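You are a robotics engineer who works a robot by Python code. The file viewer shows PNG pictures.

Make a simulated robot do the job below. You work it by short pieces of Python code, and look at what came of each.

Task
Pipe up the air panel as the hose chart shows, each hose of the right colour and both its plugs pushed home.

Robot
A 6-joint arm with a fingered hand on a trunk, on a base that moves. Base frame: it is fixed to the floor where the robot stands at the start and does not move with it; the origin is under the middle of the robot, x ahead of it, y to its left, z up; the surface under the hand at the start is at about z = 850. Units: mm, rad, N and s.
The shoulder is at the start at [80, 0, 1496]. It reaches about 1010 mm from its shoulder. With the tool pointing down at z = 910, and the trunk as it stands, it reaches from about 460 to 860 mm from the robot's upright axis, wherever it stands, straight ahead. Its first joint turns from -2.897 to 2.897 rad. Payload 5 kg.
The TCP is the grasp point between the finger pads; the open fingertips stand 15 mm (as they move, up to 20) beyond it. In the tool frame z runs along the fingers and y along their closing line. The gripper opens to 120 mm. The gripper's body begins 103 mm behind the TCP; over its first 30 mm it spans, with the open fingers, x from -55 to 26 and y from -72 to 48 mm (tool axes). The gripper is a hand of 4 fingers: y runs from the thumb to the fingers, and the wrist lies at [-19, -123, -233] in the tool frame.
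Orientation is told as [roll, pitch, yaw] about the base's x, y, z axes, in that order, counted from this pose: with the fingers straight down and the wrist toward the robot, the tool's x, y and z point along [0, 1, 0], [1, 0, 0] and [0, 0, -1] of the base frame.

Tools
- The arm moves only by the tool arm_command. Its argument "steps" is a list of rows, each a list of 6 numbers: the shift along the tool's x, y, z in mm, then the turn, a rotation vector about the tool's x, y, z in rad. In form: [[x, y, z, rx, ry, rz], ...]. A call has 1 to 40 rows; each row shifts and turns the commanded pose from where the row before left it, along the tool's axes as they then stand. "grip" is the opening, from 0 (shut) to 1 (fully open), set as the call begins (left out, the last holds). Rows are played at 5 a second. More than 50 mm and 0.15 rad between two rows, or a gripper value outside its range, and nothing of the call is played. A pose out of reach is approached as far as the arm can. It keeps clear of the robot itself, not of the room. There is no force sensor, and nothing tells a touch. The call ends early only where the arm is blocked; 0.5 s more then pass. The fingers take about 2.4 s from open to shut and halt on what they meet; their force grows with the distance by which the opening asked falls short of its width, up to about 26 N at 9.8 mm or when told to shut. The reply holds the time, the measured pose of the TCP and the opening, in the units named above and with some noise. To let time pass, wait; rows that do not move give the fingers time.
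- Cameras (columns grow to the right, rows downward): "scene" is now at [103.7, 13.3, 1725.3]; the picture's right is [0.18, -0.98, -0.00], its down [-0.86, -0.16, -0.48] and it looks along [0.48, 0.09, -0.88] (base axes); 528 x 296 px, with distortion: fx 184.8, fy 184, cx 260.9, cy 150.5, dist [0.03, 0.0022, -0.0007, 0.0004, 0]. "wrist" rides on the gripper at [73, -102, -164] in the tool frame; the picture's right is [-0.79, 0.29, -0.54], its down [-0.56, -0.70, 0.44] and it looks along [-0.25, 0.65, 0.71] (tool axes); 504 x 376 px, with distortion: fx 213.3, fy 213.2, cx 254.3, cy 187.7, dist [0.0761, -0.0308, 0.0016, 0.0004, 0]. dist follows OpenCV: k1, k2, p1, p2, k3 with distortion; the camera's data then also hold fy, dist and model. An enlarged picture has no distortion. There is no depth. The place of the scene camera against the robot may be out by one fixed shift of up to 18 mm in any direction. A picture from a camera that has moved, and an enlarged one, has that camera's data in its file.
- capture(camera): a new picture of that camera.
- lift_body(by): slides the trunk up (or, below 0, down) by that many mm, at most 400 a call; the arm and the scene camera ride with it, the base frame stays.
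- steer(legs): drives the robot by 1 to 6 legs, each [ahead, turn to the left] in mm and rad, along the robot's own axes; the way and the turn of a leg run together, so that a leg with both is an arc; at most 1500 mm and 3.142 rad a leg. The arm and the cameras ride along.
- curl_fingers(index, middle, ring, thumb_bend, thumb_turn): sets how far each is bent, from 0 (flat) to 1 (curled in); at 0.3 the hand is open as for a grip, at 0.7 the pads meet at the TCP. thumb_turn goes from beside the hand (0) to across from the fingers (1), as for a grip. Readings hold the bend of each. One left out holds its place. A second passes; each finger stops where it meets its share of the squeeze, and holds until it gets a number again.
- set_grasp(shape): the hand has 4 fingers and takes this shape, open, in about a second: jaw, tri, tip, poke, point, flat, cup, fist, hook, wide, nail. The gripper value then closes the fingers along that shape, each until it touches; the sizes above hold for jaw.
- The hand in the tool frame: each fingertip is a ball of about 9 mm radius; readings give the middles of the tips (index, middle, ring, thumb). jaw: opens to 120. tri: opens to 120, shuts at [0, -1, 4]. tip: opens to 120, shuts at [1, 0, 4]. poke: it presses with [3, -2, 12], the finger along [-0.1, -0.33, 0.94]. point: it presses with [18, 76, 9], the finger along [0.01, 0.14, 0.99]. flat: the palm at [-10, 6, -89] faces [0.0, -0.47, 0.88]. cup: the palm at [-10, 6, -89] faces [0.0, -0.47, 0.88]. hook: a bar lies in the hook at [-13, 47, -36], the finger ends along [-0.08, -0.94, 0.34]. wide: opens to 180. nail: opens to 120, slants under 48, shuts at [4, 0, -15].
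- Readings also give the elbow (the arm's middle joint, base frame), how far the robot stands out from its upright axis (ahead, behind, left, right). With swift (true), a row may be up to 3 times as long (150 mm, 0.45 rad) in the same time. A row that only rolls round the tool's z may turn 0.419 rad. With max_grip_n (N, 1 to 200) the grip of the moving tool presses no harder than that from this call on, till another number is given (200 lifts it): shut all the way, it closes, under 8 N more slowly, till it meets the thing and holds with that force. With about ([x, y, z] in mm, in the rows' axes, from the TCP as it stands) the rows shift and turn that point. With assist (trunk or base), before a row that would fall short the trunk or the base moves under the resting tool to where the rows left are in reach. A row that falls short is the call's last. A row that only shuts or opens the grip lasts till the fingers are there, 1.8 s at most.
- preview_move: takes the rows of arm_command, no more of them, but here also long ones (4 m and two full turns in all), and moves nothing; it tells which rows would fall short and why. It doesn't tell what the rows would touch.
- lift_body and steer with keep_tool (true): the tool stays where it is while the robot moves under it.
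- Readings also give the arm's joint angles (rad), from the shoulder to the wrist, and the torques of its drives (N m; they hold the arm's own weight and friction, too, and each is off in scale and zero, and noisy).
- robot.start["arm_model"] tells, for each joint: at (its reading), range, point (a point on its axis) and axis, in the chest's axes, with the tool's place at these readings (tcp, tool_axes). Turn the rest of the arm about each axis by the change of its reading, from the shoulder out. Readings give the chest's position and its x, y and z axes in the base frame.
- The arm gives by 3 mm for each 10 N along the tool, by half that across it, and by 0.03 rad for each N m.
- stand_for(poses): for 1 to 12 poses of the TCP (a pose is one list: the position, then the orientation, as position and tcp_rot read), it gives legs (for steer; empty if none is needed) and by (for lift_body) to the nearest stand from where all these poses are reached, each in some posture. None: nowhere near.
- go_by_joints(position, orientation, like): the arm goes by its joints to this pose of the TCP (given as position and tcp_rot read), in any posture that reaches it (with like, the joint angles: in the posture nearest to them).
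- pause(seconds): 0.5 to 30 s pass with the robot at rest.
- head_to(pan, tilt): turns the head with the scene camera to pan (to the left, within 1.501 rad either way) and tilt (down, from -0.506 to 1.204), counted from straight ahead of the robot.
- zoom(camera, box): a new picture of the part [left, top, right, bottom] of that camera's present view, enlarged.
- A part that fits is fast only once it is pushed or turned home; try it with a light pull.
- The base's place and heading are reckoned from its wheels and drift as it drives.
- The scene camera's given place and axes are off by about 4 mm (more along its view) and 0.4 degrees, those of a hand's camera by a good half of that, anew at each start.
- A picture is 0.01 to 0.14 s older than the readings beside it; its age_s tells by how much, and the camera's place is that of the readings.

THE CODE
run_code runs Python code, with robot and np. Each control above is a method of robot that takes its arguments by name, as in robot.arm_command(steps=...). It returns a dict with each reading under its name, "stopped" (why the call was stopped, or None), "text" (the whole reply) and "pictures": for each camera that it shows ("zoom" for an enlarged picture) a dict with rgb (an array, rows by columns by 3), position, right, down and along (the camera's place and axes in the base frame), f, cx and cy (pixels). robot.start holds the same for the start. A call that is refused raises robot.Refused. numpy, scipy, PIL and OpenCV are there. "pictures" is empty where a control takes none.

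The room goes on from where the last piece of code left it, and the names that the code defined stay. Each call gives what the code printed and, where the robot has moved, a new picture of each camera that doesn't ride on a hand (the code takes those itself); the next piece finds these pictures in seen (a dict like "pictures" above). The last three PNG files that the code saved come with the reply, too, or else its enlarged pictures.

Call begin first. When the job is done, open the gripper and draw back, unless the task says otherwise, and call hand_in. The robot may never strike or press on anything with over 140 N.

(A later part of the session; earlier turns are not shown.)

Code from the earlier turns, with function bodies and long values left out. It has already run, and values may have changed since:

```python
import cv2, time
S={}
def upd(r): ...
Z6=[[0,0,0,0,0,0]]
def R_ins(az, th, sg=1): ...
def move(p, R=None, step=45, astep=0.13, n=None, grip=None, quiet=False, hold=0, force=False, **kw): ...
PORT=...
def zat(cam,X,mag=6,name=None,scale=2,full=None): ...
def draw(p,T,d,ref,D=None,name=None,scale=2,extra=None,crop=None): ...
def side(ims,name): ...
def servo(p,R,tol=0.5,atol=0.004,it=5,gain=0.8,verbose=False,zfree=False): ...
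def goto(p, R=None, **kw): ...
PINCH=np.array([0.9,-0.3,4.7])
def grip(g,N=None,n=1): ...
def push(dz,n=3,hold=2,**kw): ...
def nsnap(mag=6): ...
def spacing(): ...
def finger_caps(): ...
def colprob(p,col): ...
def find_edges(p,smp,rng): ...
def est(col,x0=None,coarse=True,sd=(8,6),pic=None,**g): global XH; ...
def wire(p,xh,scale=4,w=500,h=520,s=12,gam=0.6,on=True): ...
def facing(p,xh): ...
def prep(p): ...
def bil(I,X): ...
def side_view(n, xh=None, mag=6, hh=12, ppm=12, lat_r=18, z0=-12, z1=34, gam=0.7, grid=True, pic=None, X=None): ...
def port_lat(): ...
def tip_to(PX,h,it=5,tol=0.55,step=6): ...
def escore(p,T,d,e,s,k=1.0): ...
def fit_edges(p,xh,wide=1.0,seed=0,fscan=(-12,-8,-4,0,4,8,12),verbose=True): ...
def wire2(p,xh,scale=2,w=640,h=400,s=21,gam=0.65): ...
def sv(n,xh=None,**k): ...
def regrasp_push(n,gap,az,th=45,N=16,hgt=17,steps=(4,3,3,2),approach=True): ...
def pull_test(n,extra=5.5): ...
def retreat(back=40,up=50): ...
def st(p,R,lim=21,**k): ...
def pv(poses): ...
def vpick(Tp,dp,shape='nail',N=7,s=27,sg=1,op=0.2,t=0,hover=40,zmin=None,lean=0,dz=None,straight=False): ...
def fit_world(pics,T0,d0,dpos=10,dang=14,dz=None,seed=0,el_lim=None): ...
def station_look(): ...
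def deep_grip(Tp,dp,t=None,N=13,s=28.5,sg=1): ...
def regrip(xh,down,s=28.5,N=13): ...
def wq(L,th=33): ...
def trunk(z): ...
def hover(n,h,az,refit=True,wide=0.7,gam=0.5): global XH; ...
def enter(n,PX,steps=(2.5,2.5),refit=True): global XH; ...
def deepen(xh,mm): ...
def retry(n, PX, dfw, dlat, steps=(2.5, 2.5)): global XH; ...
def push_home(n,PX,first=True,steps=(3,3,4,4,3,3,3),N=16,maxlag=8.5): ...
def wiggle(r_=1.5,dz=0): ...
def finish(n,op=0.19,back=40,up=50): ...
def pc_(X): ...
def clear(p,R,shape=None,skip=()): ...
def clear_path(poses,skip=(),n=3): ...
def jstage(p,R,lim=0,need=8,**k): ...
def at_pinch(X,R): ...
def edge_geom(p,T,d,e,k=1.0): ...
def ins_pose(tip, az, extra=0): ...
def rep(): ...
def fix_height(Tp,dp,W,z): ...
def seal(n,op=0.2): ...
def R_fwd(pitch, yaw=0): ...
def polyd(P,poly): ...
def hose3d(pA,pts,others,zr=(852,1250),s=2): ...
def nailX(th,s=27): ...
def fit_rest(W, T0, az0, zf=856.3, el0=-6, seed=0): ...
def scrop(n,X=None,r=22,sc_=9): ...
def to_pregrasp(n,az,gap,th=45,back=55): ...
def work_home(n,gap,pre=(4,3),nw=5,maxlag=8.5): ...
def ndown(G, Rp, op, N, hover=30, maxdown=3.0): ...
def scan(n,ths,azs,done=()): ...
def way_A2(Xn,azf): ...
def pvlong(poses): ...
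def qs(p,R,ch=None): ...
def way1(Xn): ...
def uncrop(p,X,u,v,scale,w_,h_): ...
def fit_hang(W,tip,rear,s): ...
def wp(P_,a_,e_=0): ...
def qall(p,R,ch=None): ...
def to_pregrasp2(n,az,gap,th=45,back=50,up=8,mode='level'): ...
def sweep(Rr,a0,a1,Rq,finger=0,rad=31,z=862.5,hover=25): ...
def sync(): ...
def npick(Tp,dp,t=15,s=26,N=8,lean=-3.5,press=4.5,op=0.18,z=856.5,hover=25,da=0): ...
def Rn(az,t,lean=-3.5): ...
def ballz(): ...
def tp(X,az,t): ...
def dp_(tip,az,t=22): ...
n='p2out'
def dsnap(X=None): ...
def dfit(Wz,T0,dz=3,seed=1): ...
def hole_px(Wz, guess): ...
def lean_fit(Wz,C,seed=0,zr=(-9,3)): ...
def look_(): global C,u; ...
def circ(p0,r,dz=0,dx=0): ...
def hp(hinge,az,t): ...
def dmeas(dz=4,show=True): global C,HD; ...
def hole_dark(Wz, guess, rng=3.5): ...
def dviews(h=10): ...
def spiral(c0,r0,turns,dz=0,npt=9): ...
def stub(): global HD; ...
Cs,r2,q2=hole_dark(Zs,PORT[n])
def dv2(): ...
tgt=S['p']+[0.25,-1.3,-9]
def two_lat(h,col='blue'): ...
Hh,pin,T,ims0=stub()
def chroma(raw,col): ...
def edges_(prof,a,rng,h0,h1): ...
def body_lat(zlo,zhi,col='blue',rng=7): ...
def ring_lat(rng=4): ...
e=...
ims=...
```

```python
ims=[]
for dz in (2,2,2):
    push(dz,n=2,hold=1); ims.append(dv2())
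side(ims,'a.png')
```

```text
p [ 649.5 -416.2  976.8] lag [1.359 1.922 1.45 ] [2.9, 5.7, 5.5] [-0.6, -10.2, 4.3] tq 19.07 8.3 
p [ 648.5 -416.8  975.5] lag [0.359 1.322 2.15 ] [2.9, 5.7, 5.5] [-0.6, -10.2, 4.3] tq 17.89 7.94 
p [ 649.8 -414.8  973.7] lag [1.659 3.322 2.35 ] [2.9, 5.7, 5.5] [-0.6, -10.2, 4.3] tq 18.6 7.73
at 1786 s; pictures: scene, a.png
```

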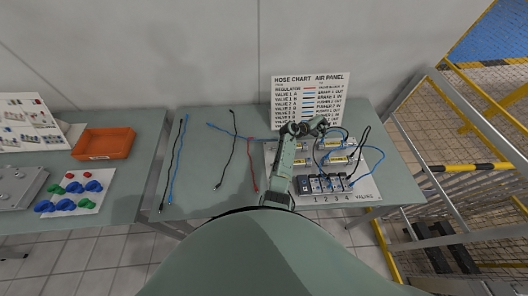

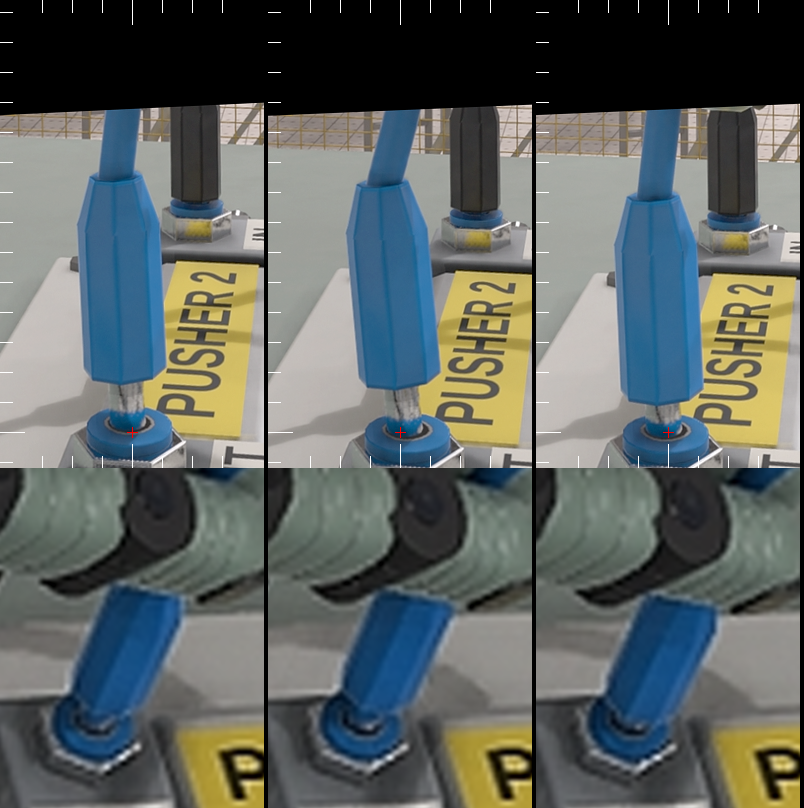

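```python
ims=[]
move(S['pc']+[1.0,0,0],n=1,quiet=True)
for dz in (2,2,2,1.5):
    push(dz,n=2,hold=1); ims.append(dv2())
    if S['p'][2]-S['pc'][2]>5: break
side(ims,'a.png')
```

```text
p [ 650.8 -416.3  973.7] lag [1.659 1.822 4.35 ] [2.9, 5.7, 5.5] [-0.6, -10.2, 4.3] tq 16.86 6.58 
p [ 649.2 -416.4  973.2] lag [0.059 1.722 5.85 ] [2.9, 5.7, 5.5] [-0.6, -10.2, 4.3] tq 16.68 6.39
at 1788 s; pictures: scene, a.png
```

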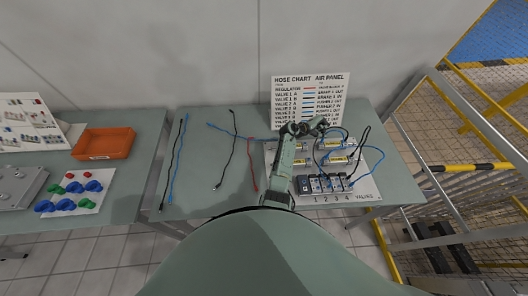

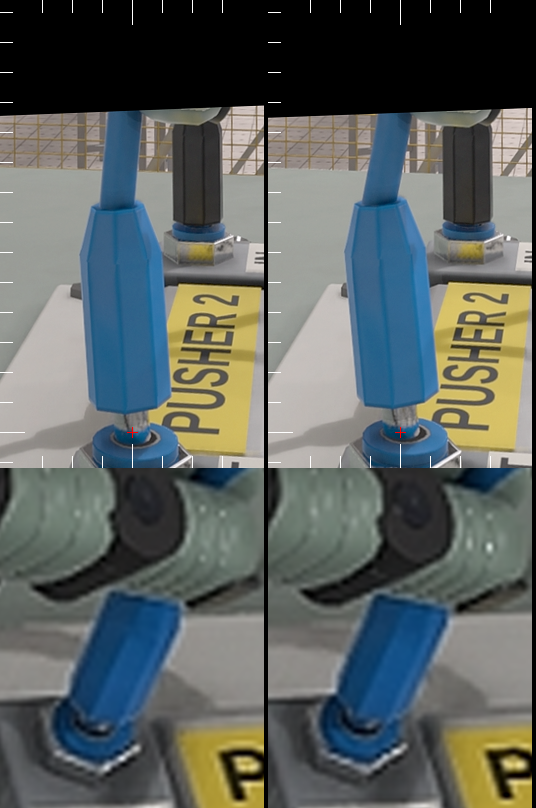

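```python
ims=[]
move(S['pc']+[-2.0,0,0],n=2,hold=1,quiet=True); rep(); ims.append(dv2())
wiggle(1.8,0); ims.append(dv2()); wiggle(1.8,0.8); ims.append(dv2())
side(ims,'a.png'); print(spacing())
```

```text
[ 647.8 -415.   971. ] lag [0.659 3.122 3.65 ] [2.9, 5.7, 5.5] [-0.6, -10.2, 4.3] 17.82 6.53
p [ 648.2 -415.1  971.6] lag [1.059 3.022 4.25 ] [2.9, 5.7, 5.5] [-0.6, -10.2, 4.3] tq 17.89 7.26 
p [ 647.4 -415.6  968.9] lag [0.259 2.522 2.35 ] [2.9, 5.7, 5.5] [-0.6, -10.2, 4.3] tq 17.91 7.57 
16.324827717314506
at 1794 s; pictures: scene, a.png
```

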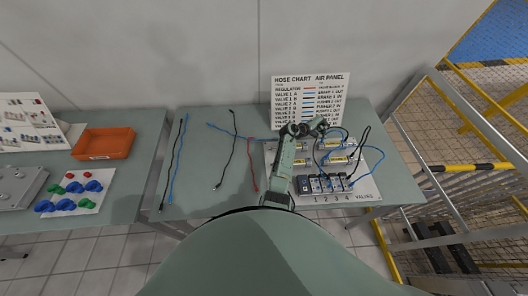

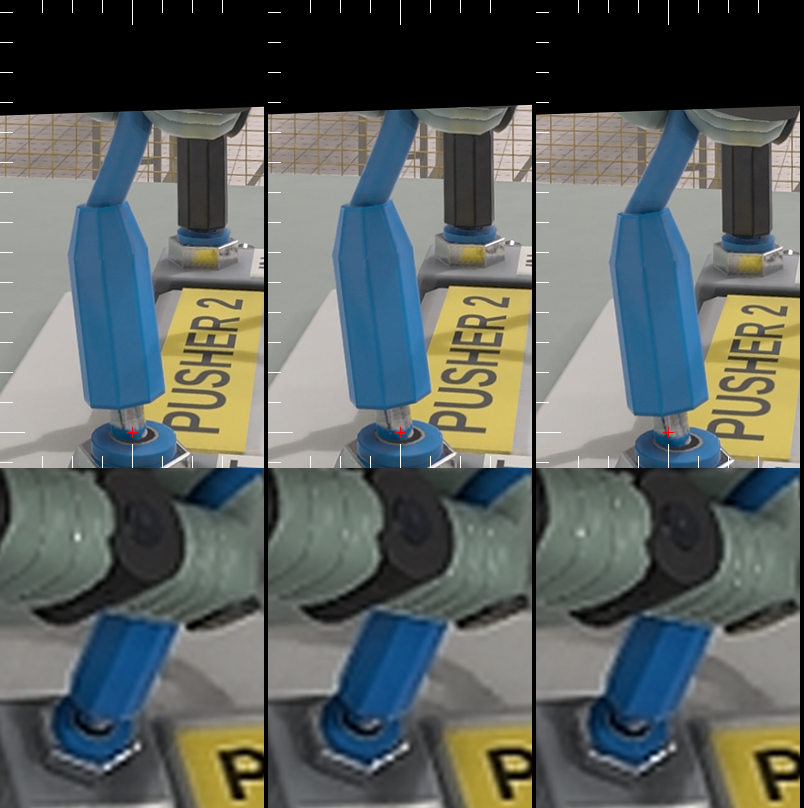

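```python
ims=[]
for d_ in ([3,0,2.5],[3,0,0.5],[1.5,0,0]):
    move(S['pc']+d_,n=2,hold=2,quiet=True); rep(); ims.append(dv2())
side(ims,'a.png'); print(spacing())
```

```text
[ 652.1 -415.4  972.8] lag [1.959 2.722 3.75 ] [2.9, 5.7, 5.5] [-0.6, -10.2, 4.3] 18.96 7.48
[ 655.6 -415.   972.5] lag [2.459 3.122 2.95 ] [2.9, 5.7, 5.5] [-0.6, -10.2, 4.3] 18.32 7.99
[ 656.2 -413.8  972.5] lag [1.559 4.322 2.95 ] [2.9, 5.7, 5.5] [-0.6, -10.2, 4.3] 18.7 7.64
16.324827717314506
at 1797 s; pictures: scene, a.png
```

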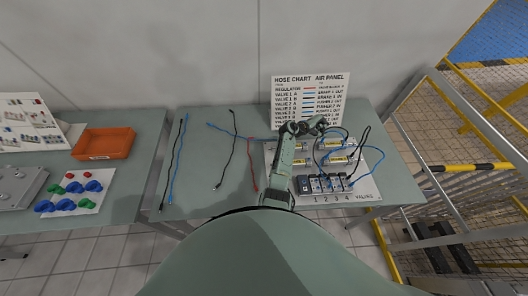

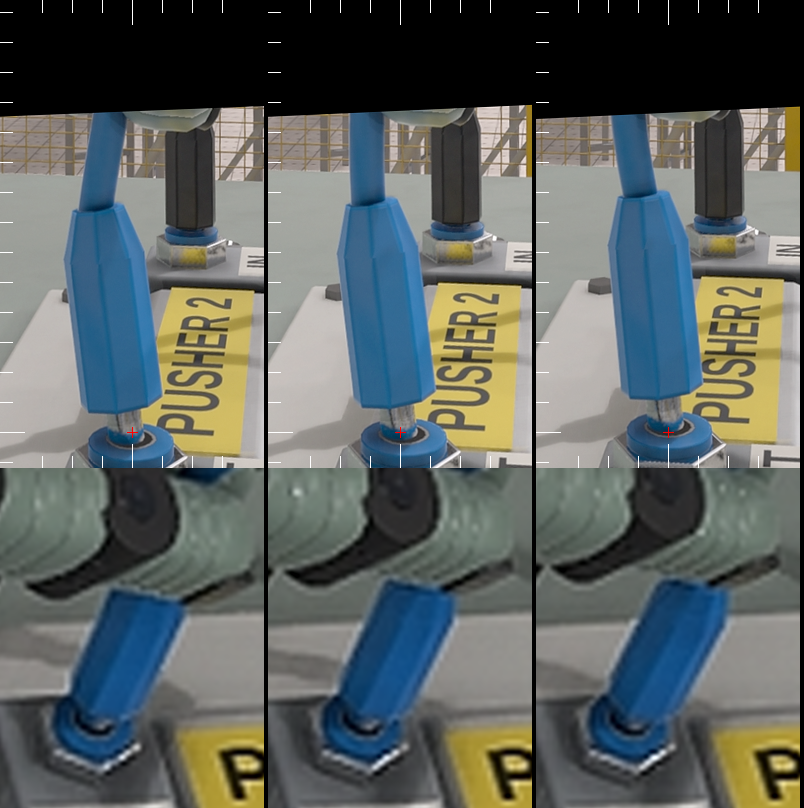

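```python
ims=[]
for d_ in ([0,-0.5,-2],[-0.5,-0.5,-2],[-0.5,0,-1.5]):
    move(S['pc']+d_,n=2,hold=2,quiet=True); rep(); ims.append(dv2())
side(ims,'a.png'); print(spacing())
```

```text
[ 657.1 -416.1  971.5] lag [2.459 2.522 3.95 ] [2.9, 5.7, 5.5] [-0.6, -10.2, 4.3] 18.07 7.07
[ 657.1 -414.8  969.3] lag [2.959 4.322 3.75 ] [2.9, 5.7, 5.5] [-0.6, -10.2, 4.3] 17.02 7.17
[ 656.3 -414.2  967.9] lag [2.659 4.922 3.85 ] [2.9, 5.7, 5.5] [-0.6, -10.2, 4.3] 17.0 7.19
16.324827717314506
at 1800 s; pictures: scene, a.png
```

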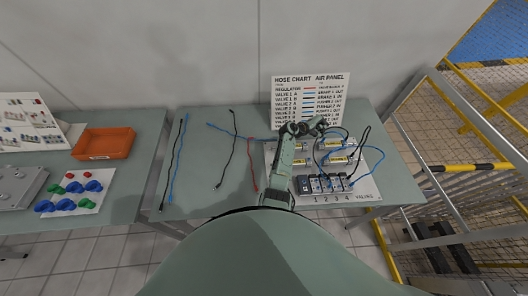

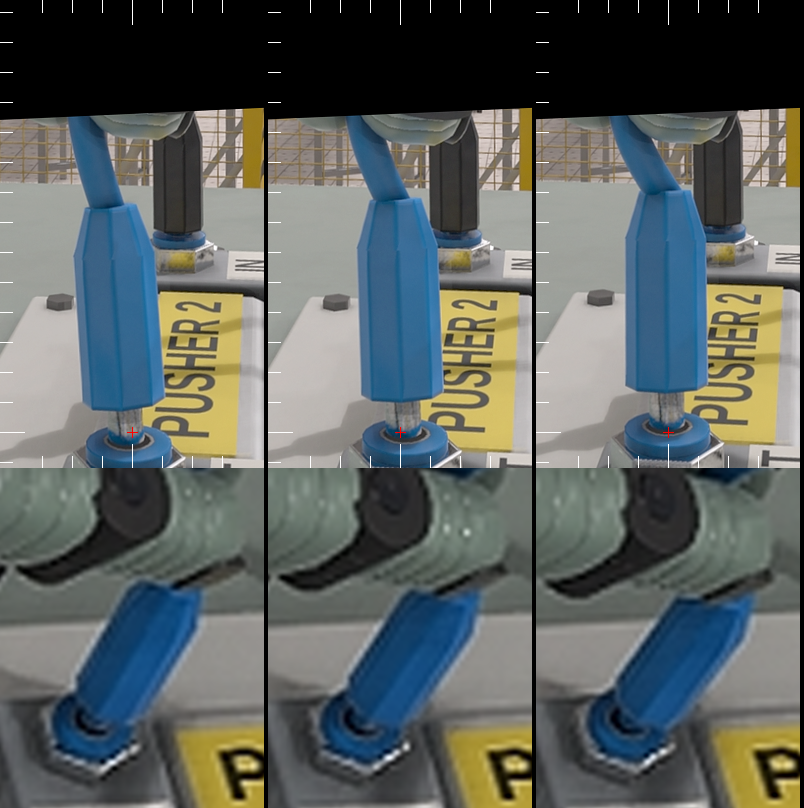

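```python
ims=[]
for d_ in ([-1,-2,3.5],[-2,-1.5,3],[-1,0,1.5]):
    move(S['pc']+d_,n=2,hold=2,quiet=True); rep(); ims.append(dv2())
e,im2=two_lat(-6); side(ims+im2,'a.png'); print(spacing())
```

```text
[ 654.1 -416.9  970.8] lag [1.459 4.222 3.25 ] [2.9, 5.7, 5.5] [-0.6, -10.2, 4.3] 18.59 7.89
[ 652.6 -419.   973.8] lag [1.959 3.622 3.25 ] [2.9, 5.7, 5.5] [-0.6, -10.2, 4.3] 18.91 7.83
[ 651.4 -419.5  974.2] lag [1.759 3.122 2.15 ] [2.9, 5.7, 5.5] [-0.6, -10.2, 4.3] 20.62 8.94
  ring 0.4 (7.0) body 0.8 (6.7)
  ring 0.2 (7.5) body 3.3 (7.0)
plug off [-0.158 -3.783]
16.324827717314506
at 1803 s; pictures: scene, a.png
```

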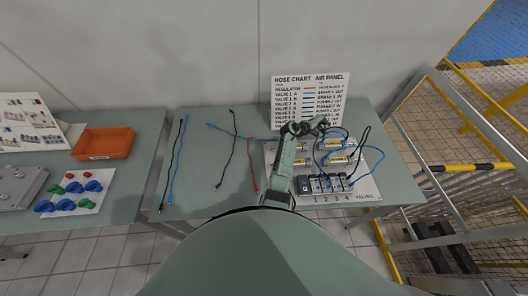

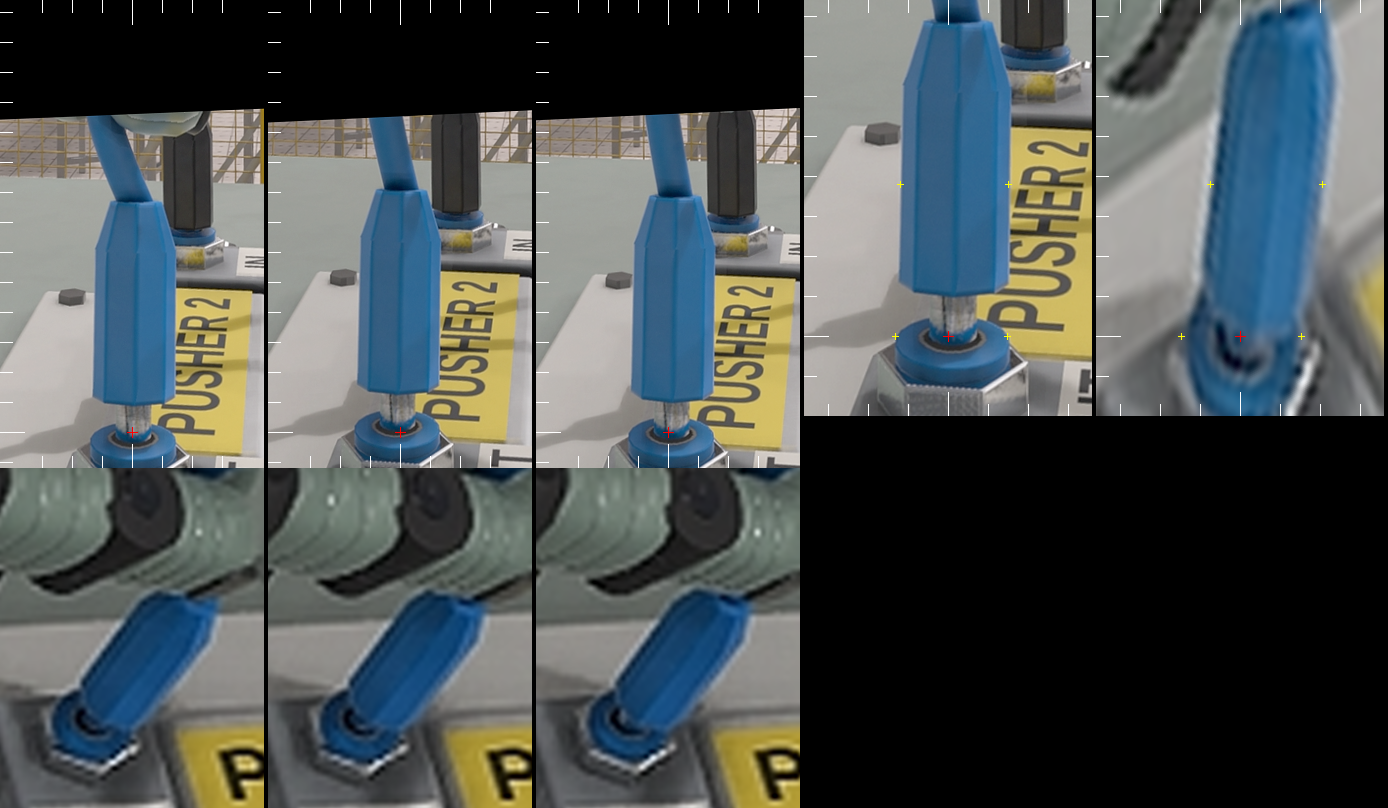

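```python
ims=[]
move(S['pc']+[0,5.5,0.5],n=3,hold=2,quiet=True); rep(); e,im2=two_lat(-6); ims+=im2
move(S['pc']-e*1.5+[0,0,-2.5],n=2,hold=2,quiet=True); rep(); e,im2=two_lat(-6); ims+=im2
side(ims,'a.png')
```

```text
[ 651.7 -412.8  973.9] lag [2.059 4.322 1.35 ] [2.9, 5.7, 5.5] [-0.6, -10.2, 4.3] 20.98 9.15
  ring -0.2 (6.8) body 0.1 (6.7)
  ring 0.3 (7.3) body 2.8 (7.0)
plug off [-0.117 -3.058]
[ 651.8 -410.1  971.7] lag [1.983 2.435 1.65 ] [2.9, 5.7, 5.5] [-0.6, -10.2, 4.3] 19.78 8.79
  ring -0.1 (7.0) body 0.1 (6.7)
  ring 0.3 (7.3) body 2.4 (6.9)
plug off [ 0.017 -2.657]
at 1805 s; pictures: scene, a.png
```

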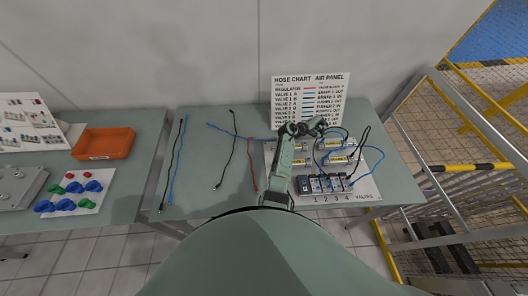

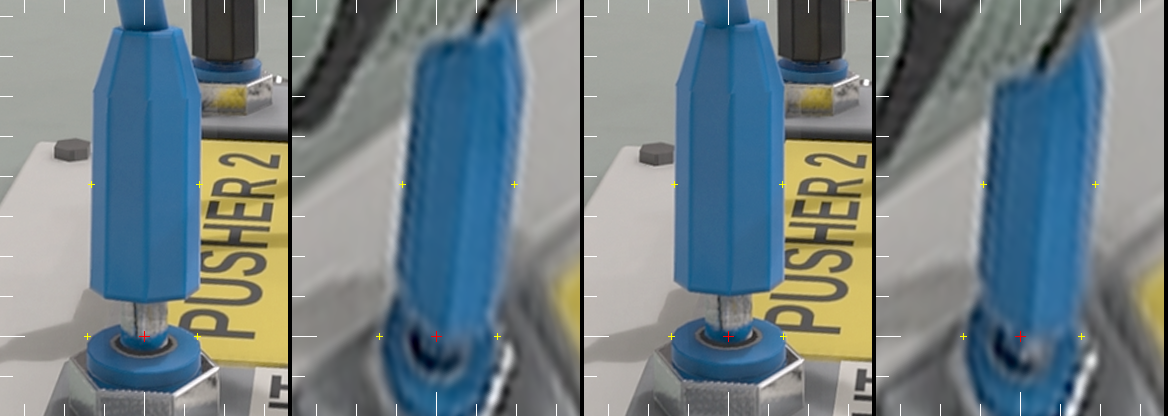

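```python
move(S['pc']+[0,-4,1],n=2,hold=1,quiet=True); grip(0.2,12,1)
move(S['pc']-S['Rc'][:,2]*30,step=8,hold=2,quiet=True)
e,ims=two_lat(-6); side(ims,'a.png'); Z=zat('scene',np.array([560,-380,940.]),3.2,'z.png',2)
```

```text
grip 0.2 w 26.5 [0.5, 21.0, 3.9] [0.5, -23.7, 3.0]
  ring -0.3 (6.9) body -1.1 (6.9)
  ring 0.6 (7.5) body -0.9 (6.9)
plug off [0.718 1.276]
at 1809 s; pictures: scene, a.png, z.png
```

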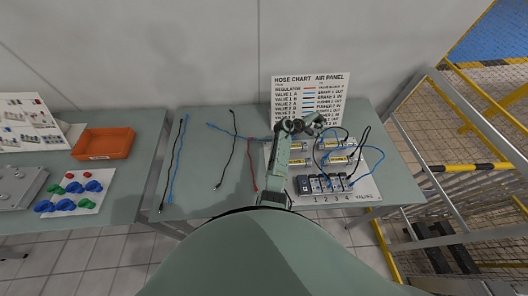

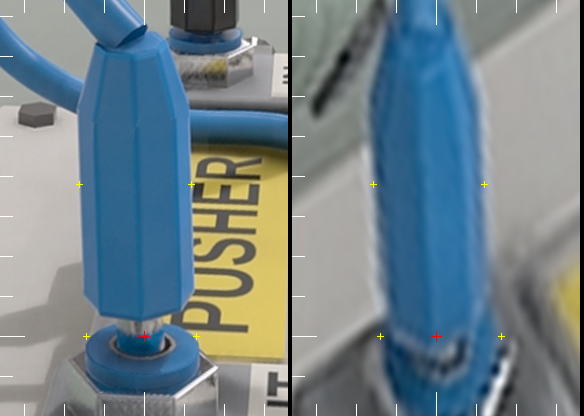

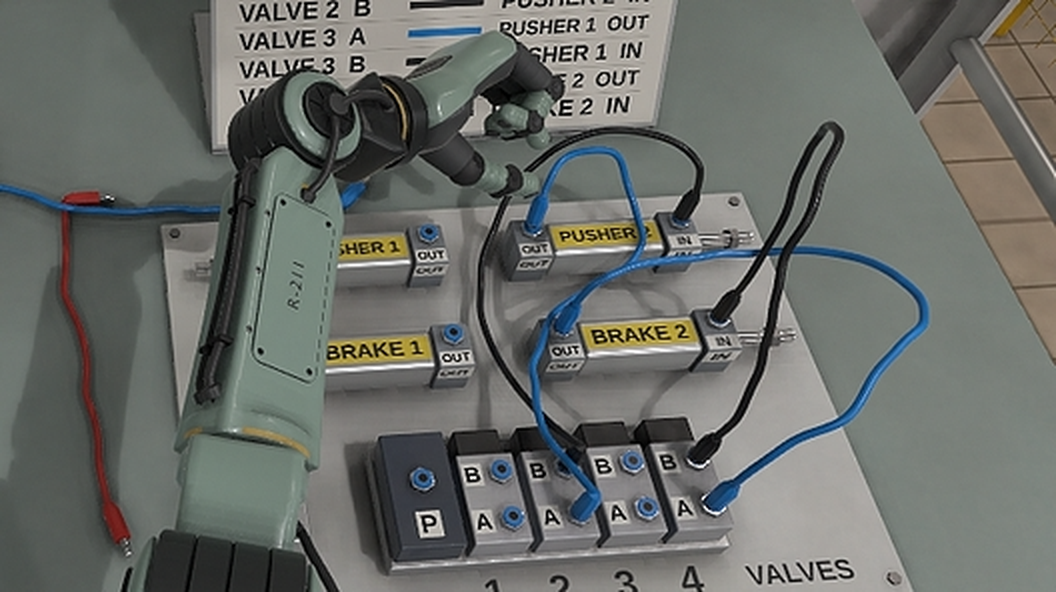

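```python
az=np.radians(-95); gap=8.0; Rg=R_ins(az,np.radians(45)); Pg=PORT[n]+[0.7,1.2,gap+16]-Rg@PINCH
print(clear(Pg-[0,0,gap],Rg,skip=(n,)),pvlong([(Pg-Rg[:,2]*40,Rg),(Pg,Rg),(Pg-[0,0,16],Rg)]))
grip(0.19,16,0); move(Pg-Rg[:,2]*42+(S['pc']-S['p']),Rg,step=10,astep=0.06,hold=1,quiet=True)
goto(Pg-Rg[:,2]*20,Rg,step=8,hold=1,quiet=True); goto(Pg,Rg,step=6,hold=1,quiet=True); servo(Pg,Rg,tol=1.2,atol=.03,it=2)
a=nsnap(4); Zs=zat('scene',PORT[n]+[0,0,25],6); side([draw(a,None,None,None,scale=1.3),draw(Zs,None,None,None,scale=4,crop=(PORT[n]+[0,0,26],560,490))],'a.png')
```

```text
4 ok
[(12.8, 'p2', 0), (57.2, 'port b2out', 4), (57.8, 'p1', 4)] True
grip 0.19 w 23.6 [1.5, 18.6, 4.2] [0.5, -19.8, 2.8]
servo left [-0.955  0.557 -0.152] [ 0.005 -0.005  0.003] its 1
at 1816 s; pictures: scene, a.png
```

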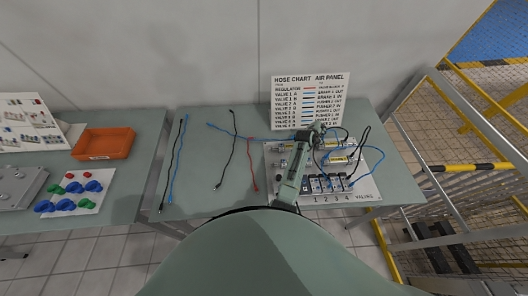

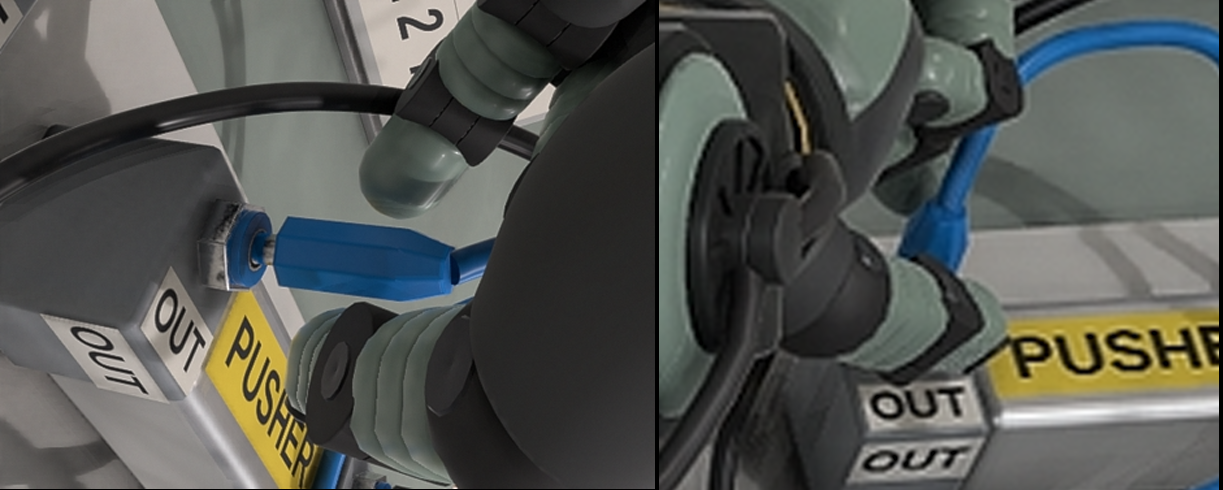

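```python
move(S['pc']+[0,0,-2],hold=1,quiet=True); grip(0,16,2); print('%.1f'%spacing())
ims=work_home(n,6); side(ims,'a.png')
```

```text
grip 0 w 6.8 [4.1, 11.7, 5.4] [-0.1, -14.5, 2.3]
26.7
p [ 651.8 -412.   931.8] lag [2.484 2.589 2.954] [4.1, 11.7, 5.4] [-0.1, -14.5, 2.3] tq 15.29 7.63 
p [ 649.9 -412.5  931.7] lag [0.584 2.089 5.854] [4.1, 11.7, 5.4] [-0.1, -14.5, 2.3] tq 14.57 5.25 
p [ 651.7 -413.3  931.5] lag [2.276 0.093 7.654] [1.9, 12.7, 5.0] [-0.1, -14.5, 2.3] tq 13.24 4.41 
p [ 651.8 -413.4  931.3] lag [ 2.376 -0.007  8.454] [1.9, 12.7, 5.0] [-0.1, -14.5, 2.3] tq 13.22 4.46 
p [ 652.  -412.5  927.4] lag [2.576 0.893 5.554] [2.4, 10.8, 5.1] [-2.9, -14.6, 3.1] tq 12.38 4.63 
p [ 651.3 -412.2  927. ] lag [1.876 1.193 7.154] [2.3, 11.7, 4.5] [-3.5, -13.7, 3.0] tq 12.2 4.09 
p [ 651.8 -412.3  925.8] lag [2.376 1.093 6.954] [1.7, 11.2, 4.5] [-3.5, -13.7, 3.0] tq 11.34 3.53 
travel 6.6
at 1832 s; pictures: scene, a.png
```

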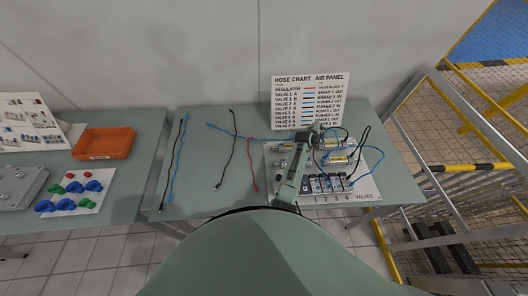

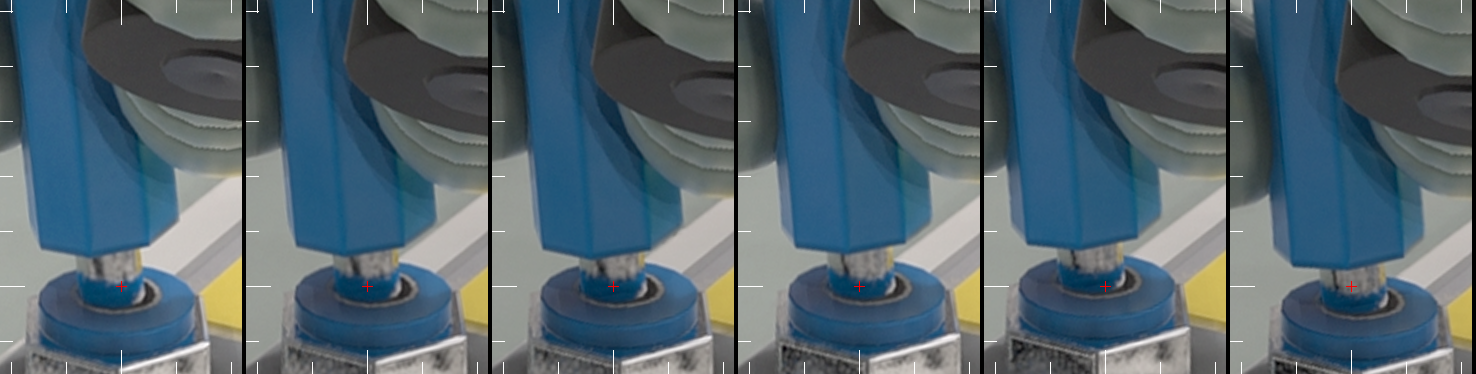

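```python
lat=S['sv']['lat']; print(lat); push(-6,n=2,hold=1); grip(0.19,16,0)
move(S['pc']+lat*2.3+[0,0,4],n=2,hold=1,quiet=True); ims=[sv(n,None,z1=26)]; grip(0,18,2); print('%.1f'%spacing()); rep(); ims.append(sv(n,None,z1=26))
for dz in (4,3): push(dz,n=2,hold=1); ims.append(sv(n,None,z1=26))
wiggle(1.6,2); ims.append(sv(n,None,z1=26))
side(ims,'a.png')
```

```text
[-0.907 -0.421  0.   ]
p [ 650.7 -412.2  927.8] lag [1.276 1.193 2.954] [1.7, 11.2, 4.5] [-3.5, -13.7, 3.0] tq 16.05 7.7 
grip 0.19 w 23.3 [1.8, 20.7, 4.4] [0.4, -22.5, 2.6]
grip 0 w 5.4 [4.5, 6.0, 4.1] [0.0, -9.8, 2.3]
16.5
[ 649.7 -406.6  925.6] lag [ 2.362  7.762 -3.246] [4.5, 6.0, 4.1] [0.0, -9.8, 2.3] 24.24 12.49
p [ 649.9 -406.7  925. ] lag [2.562 7.662 0.154] [4.5, 6.0, 4.1] [0.0, -11.2, 3.5] tq 21.88 11.13 
p [ 650.  -406.7  924. ] lag [2.662 7.662 2.154] [3.5, 5.7, 3.0] [-0.6, -10.7, 2.7] tq 20.96 8.73 
p [ 650.2 -406.7  923.5] lag [2.862 7.662 3.654] [3.5, 5.7, 3.0] [-1.5, -11.7, 2.9] tq 19.32 8.11
at 1842 s; pictures: scene, a.png
```

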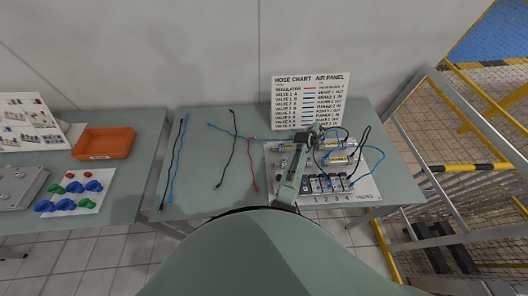

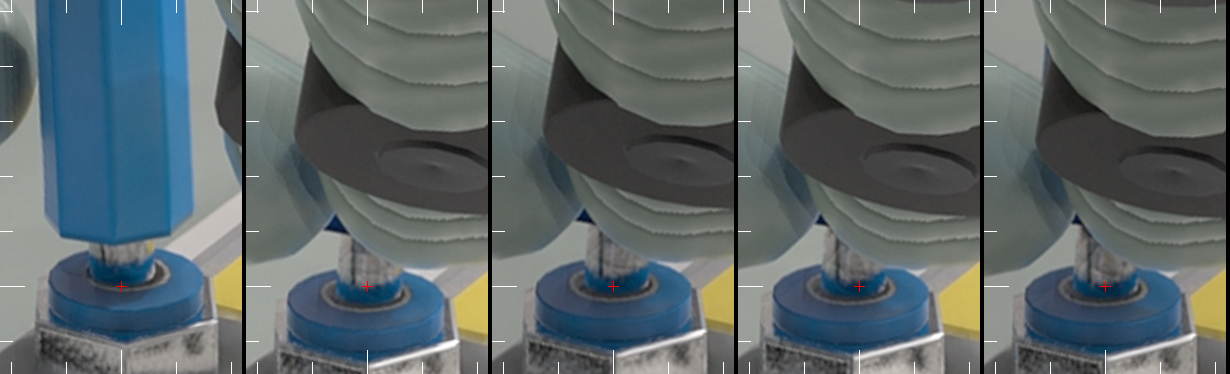

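```python
move(S['pc']+[0,7,4],n=2,quiet=True); grip(0.2,16,0); sync(); move(S['pc']+[0,14,8]-S['Rc'][:,2]*18,step=8,hold=2,quiet=True); rep()
e,ims=two_lat(-8); side(ims,'a.png')
```

```text
grip 0.2 w 25.6 [1.7, 19.9, 5.0] [-1.6, -23.1, 2.7]
[ 650.2 -378.7  943.8] lag [-0.247 -1.5    0.295] [1.2, 20.9, 5.0] [-1.6, -23.1, 2.7] 20.91 10.17
  ring -1.1 (7.1) body -3.2 (6.2)
  ring 0.7 (7.5) body -0.5 (6.7)
plug off [ 2.292 -0.242]
at 1846 s; pictures: scene, a.png
```

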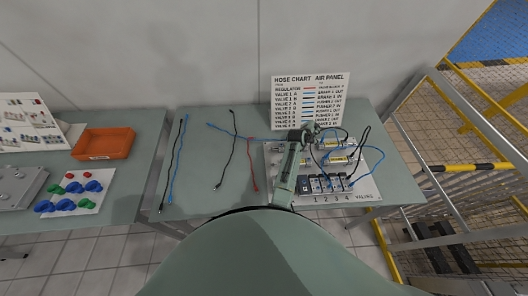

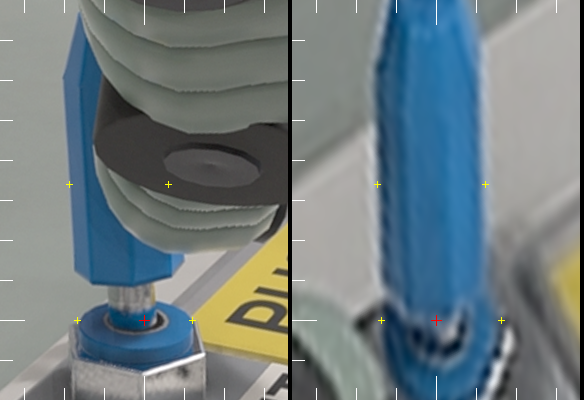

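```python
def pmean(k=4):
    P=[]
    for i in range(k): upd(robot.arm_command(steps=Z6)); P.append(S['p'].copy())
    return np.mean(P,0)
Pg=np.array([650.2,-414.8,932.5]); grip(0.19,15,0)
goto(Pg-Rg[:,2]*15,Rg,step=8,hold=1,quiet=True); goto(Pg,Rg,step=5,hold=1,quiet=True)
for i in range(2):
    e=Pg-pmean(); print(e)
    if np.linalg.norm(e)<0.8: break
    move(S['pc']+e*0.9,n=1,hold=1,quiet=True)
ims=[sv(n,None,z1=26)]; grip(0,15,2); print('%.1f'%spacing()); rep(); ims.append(sv(n,None,z1=26))
if spacing()>24:
    for dz in (4,3): push(dz,n=2,hold=1); ims.append(sv(n,None,z1=26))
    wiggle(1.6,2); ims.append(sv(n,None,z1=26))
side(ims,'a.png')
```

```text
grip 0.19 w 23.4 [0.9, 18.8, 4.0] [-0.8, -20.4, 3.0]
[1.25  1.375 1.275]
[-0.6  0.7  0.4]
grip 0 w 6.4 [2.4, 13.6, 4.9] [0.5, -13.4, 2.8]
27.1
[ 649.4 -414.7  932. ] lag [-1.356 -2.433 -0.019] [2.4, 13.6, 4.9] [0.5, -13.4, 2.8] 19.95 10.36
p [ 650.8 -414.5  931.8] lag [ 0.044 -2.233  3.781] [2.5, 12.4, 4.6] [0.5, -13.4, 2.8] tq 17.59 8.46 
p [ 651.2 -414.8  931.4] lag [ 0.444 -2.533  6.381] [2.2, 11.8, 4.7] [-0.2, -13.0, 2.8] tq 14.68 6.71 
p [ 651.5 -414.   930. ] lag [ 0.744 -1.733  6.981] [2.2, 11.8, 4.7] [-2.5, -13.8, 2.8] tq 12.45 4.91
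at 1859 s; pictures: scene, a.png
```

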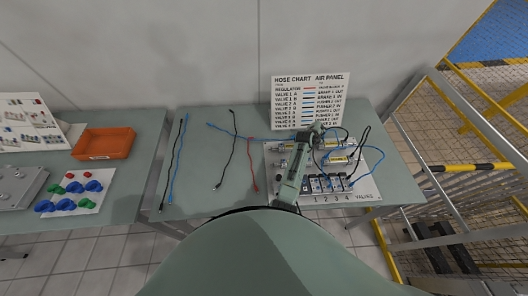

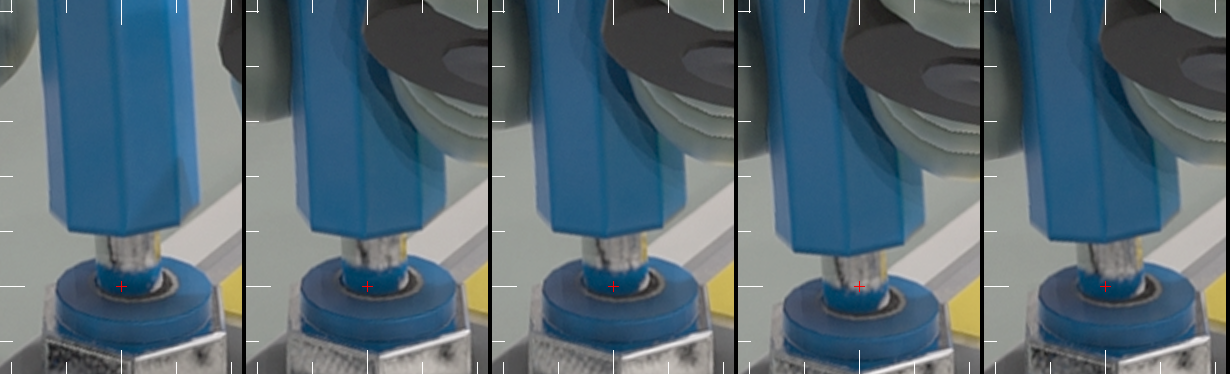

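```python
def sv2(): 
    Zs=zat('scene',PORT[n]+[0,0,15],6); return np.vstack([sv(n,None,z1=22)[:330,:242],side_view(n,None,z1=22,z0=-8,ppm=11,lat_r=11,pic=Zs)[:330,:242]])
push(-8.5,n=3,hold=1); ims=[sv2()]
move(S['pc']+[-2.2,0,0],n=1,hold=2,quiet=True); rep(); ims.append(sv2())
for dz in (4,3): push(dz,n=2,hold=1); ims.append(sv2())
wiggle(2.5,1); ims.append(sv2()); wiggle(2.5,1.5); ims.append(sv2())
side(ims,'a.png')
```

```text
p [ 651.5 -412.7  931.8] lag [ 0.744 -0.433  0.281] [2.2, 11.8, 4.7] [-0.5, -14.3, 3.0] tq 18.41 10.36 
[ 648.4 -413.6  932.7] lag [-0.156 -1.333  1.181] [2.2, 11.8, 4.7] [1.6, -13.4, 2.7] 18.57 9.34
p [ 650.4 -414.6  932.7] lag [ 1.844 -2.333  5.181] [2.2, 11.8, 4.7] [1.6, -13.4, 2.7] tq 15.14 7.54 
p [ 650.  -414.1  929.5] lag [ 1.444 -1.833  4.981] [2.2, 11.8, 4.7] [0.4, -13.6, 3.3] tq 13.72 6.07 
p [ 650.9 -414.4  929. ] lag [ 2.344 -2.133  5.481] [2.2, 11.8, 4.7] [-0.8, -13.9, 2.6] tq 13.08 4.67 
p [ 650.9 -414.1  928.5] lag [ 2.344 -1.833  6.481] [2.2, 11.8, 4.7] [-0.8, -13.9, 2.6] tq 13.39 5.43
at 1867 s; pictures: scene, a.png
```

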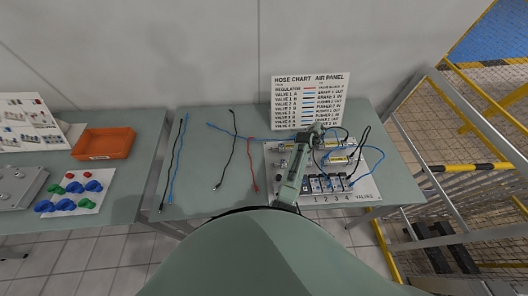

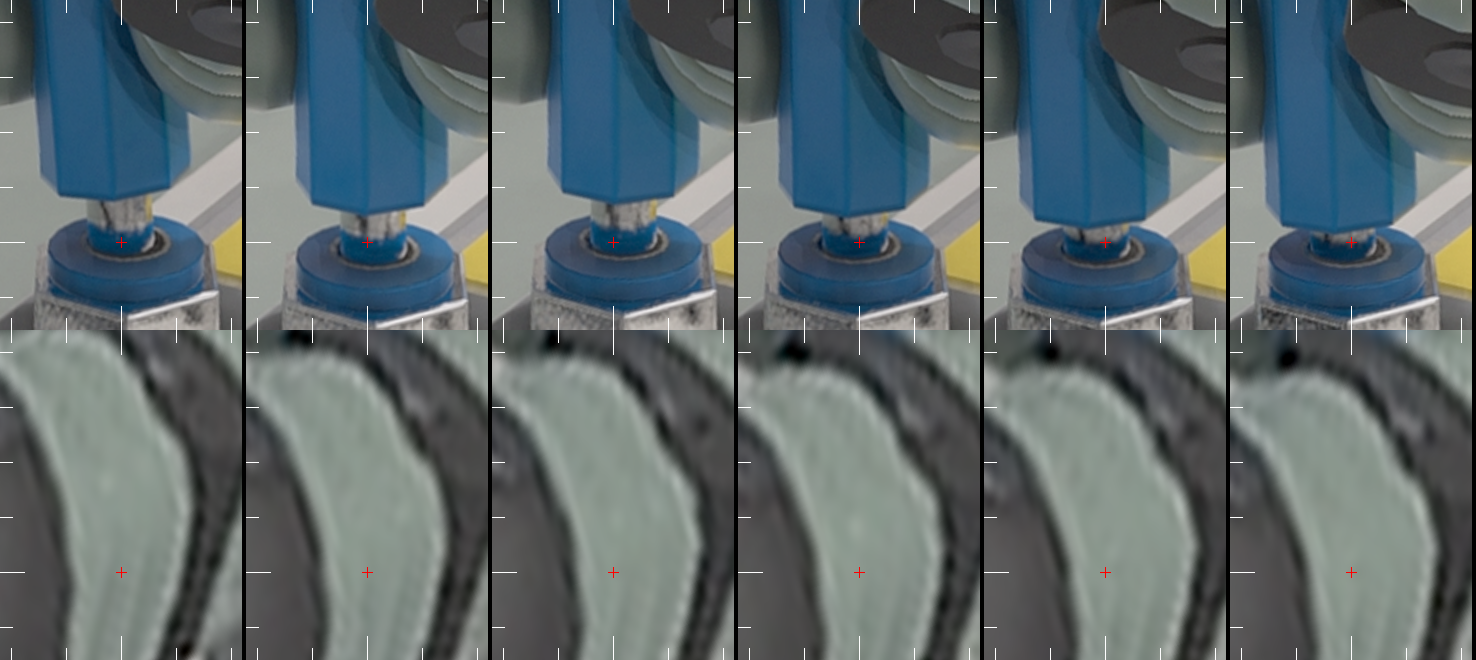

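```python
move(S['pc']+[-1.5,0,0],n=1,hold=1,quiet=True); ims=[sv(n,None,z1=22)]
for dz in (1.5,1.5,1.0,0.5):
    wiggle(2.2,dz); ims.append(sv(n,None,z1=22))
    if spacing()<23 or S['p'][2]-S['pc'][2]>9: break
side(ims,'a.png')
```

```text
p [ 648.4 -412.7  926.5] lag [ 1.344 -0.433  5.981] [2.9, 12.9, 4.8] [-0.7, -12.9, 1.8] tq 11.64 4.22 
p [ 648.1 -413.9  925.3] lag [ 1.044 -1.633  6.281] [2.9, 12.9, 4.8] [-0.7, -12.9, 1.8] tq 11.63 5.07 
p [ 648.8 -414.   924.3] lag [ 1.744 -1.733  6.281] [3.1, 11.9, 4.9] [-0.7, -12.9, 1.8] tq 13.15 5.02 
p [ 649.2 -414.   923.3] lag [ 2.144 -1.733  5.781] [3.1, 11.9, 4.9] [-0.7, -12.9, 1.8] tq 11.29 4.51
at 1876 s; pictures: scene, a.png
```

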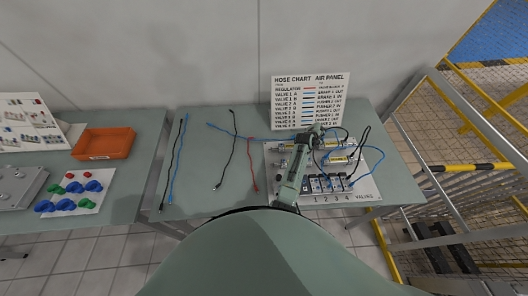

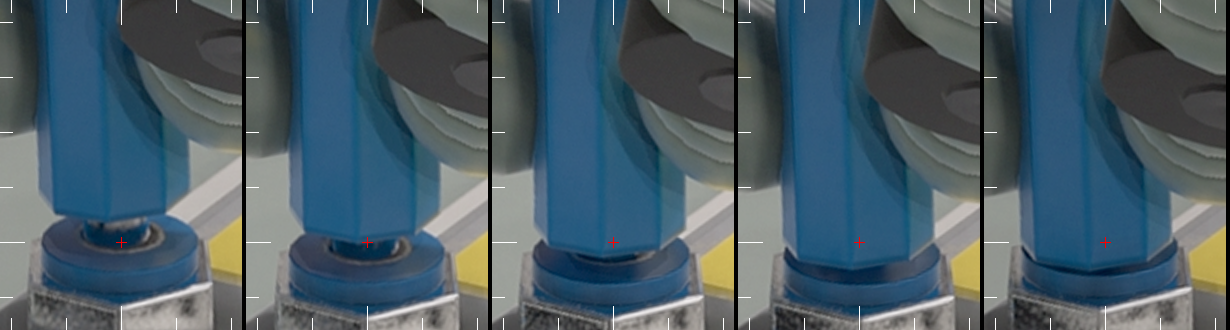

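```python
ims=[]
for dz in (1.5,1.0):
    wiggle(1.8,dz); ims.append(sv(n,None,z1=26))
ims+=seal(n); side(ims,'a.png')
```

```text
p [ 649.1 -413.9  922.9] lag [ 2.044 -1.633  6.881] [3.1, 11.9, 4.9] [-2.1, -13.2, 1.1] tq 11.42 3.53 
p [ 649.9 -414.6  921.6] lag [ 2.844 -2.333  6.581] [3.1, 11.9, 4.9] [-2.1, -13.2, 1.1] tq 10.04 3.59 
p [ 648.2 -413.4  924.7] lag [ 1.144 -1.133  1.1  ] [3.2, 13.8, 5.0] [0.3, -13.3, 3.5] tq 17.83 9.42 
p [ 647.7 -413.2  924.7] lag [ 0.644 -0.933 -1.4  ] [3.2, 13.8, 5.0] [0.3, -13.3, 3.5] tq 19.31 10.48 
p [ 647.8 -413.1  924.6] lag [ 0.744 -0.833  0.   ] [3.2, 13.8, 5.0] [0.3, -13.3, 3.5] tq 18.43 10.01 
p [ 648.6 -413.5  923.3] lag [ 1.544 -1.233  5.7  ] [3.2, 13.8, 5.0] [-1.0, -12.0, 1.3] tq 12.78 6.06 
p [ 647.9 -414.1  924.4] lag [ 0.844 -1.833  1.6  ] [3.2, 13.8, 5.0] [0.1, -12.6, 2.7] tq 16.76 8.73 
grip 0.2 w 25.1 [1.1, 20.7, 4.9] [-0.8, -21.6, 2.2]
at 1885 s; pictures: scene, a.png
```

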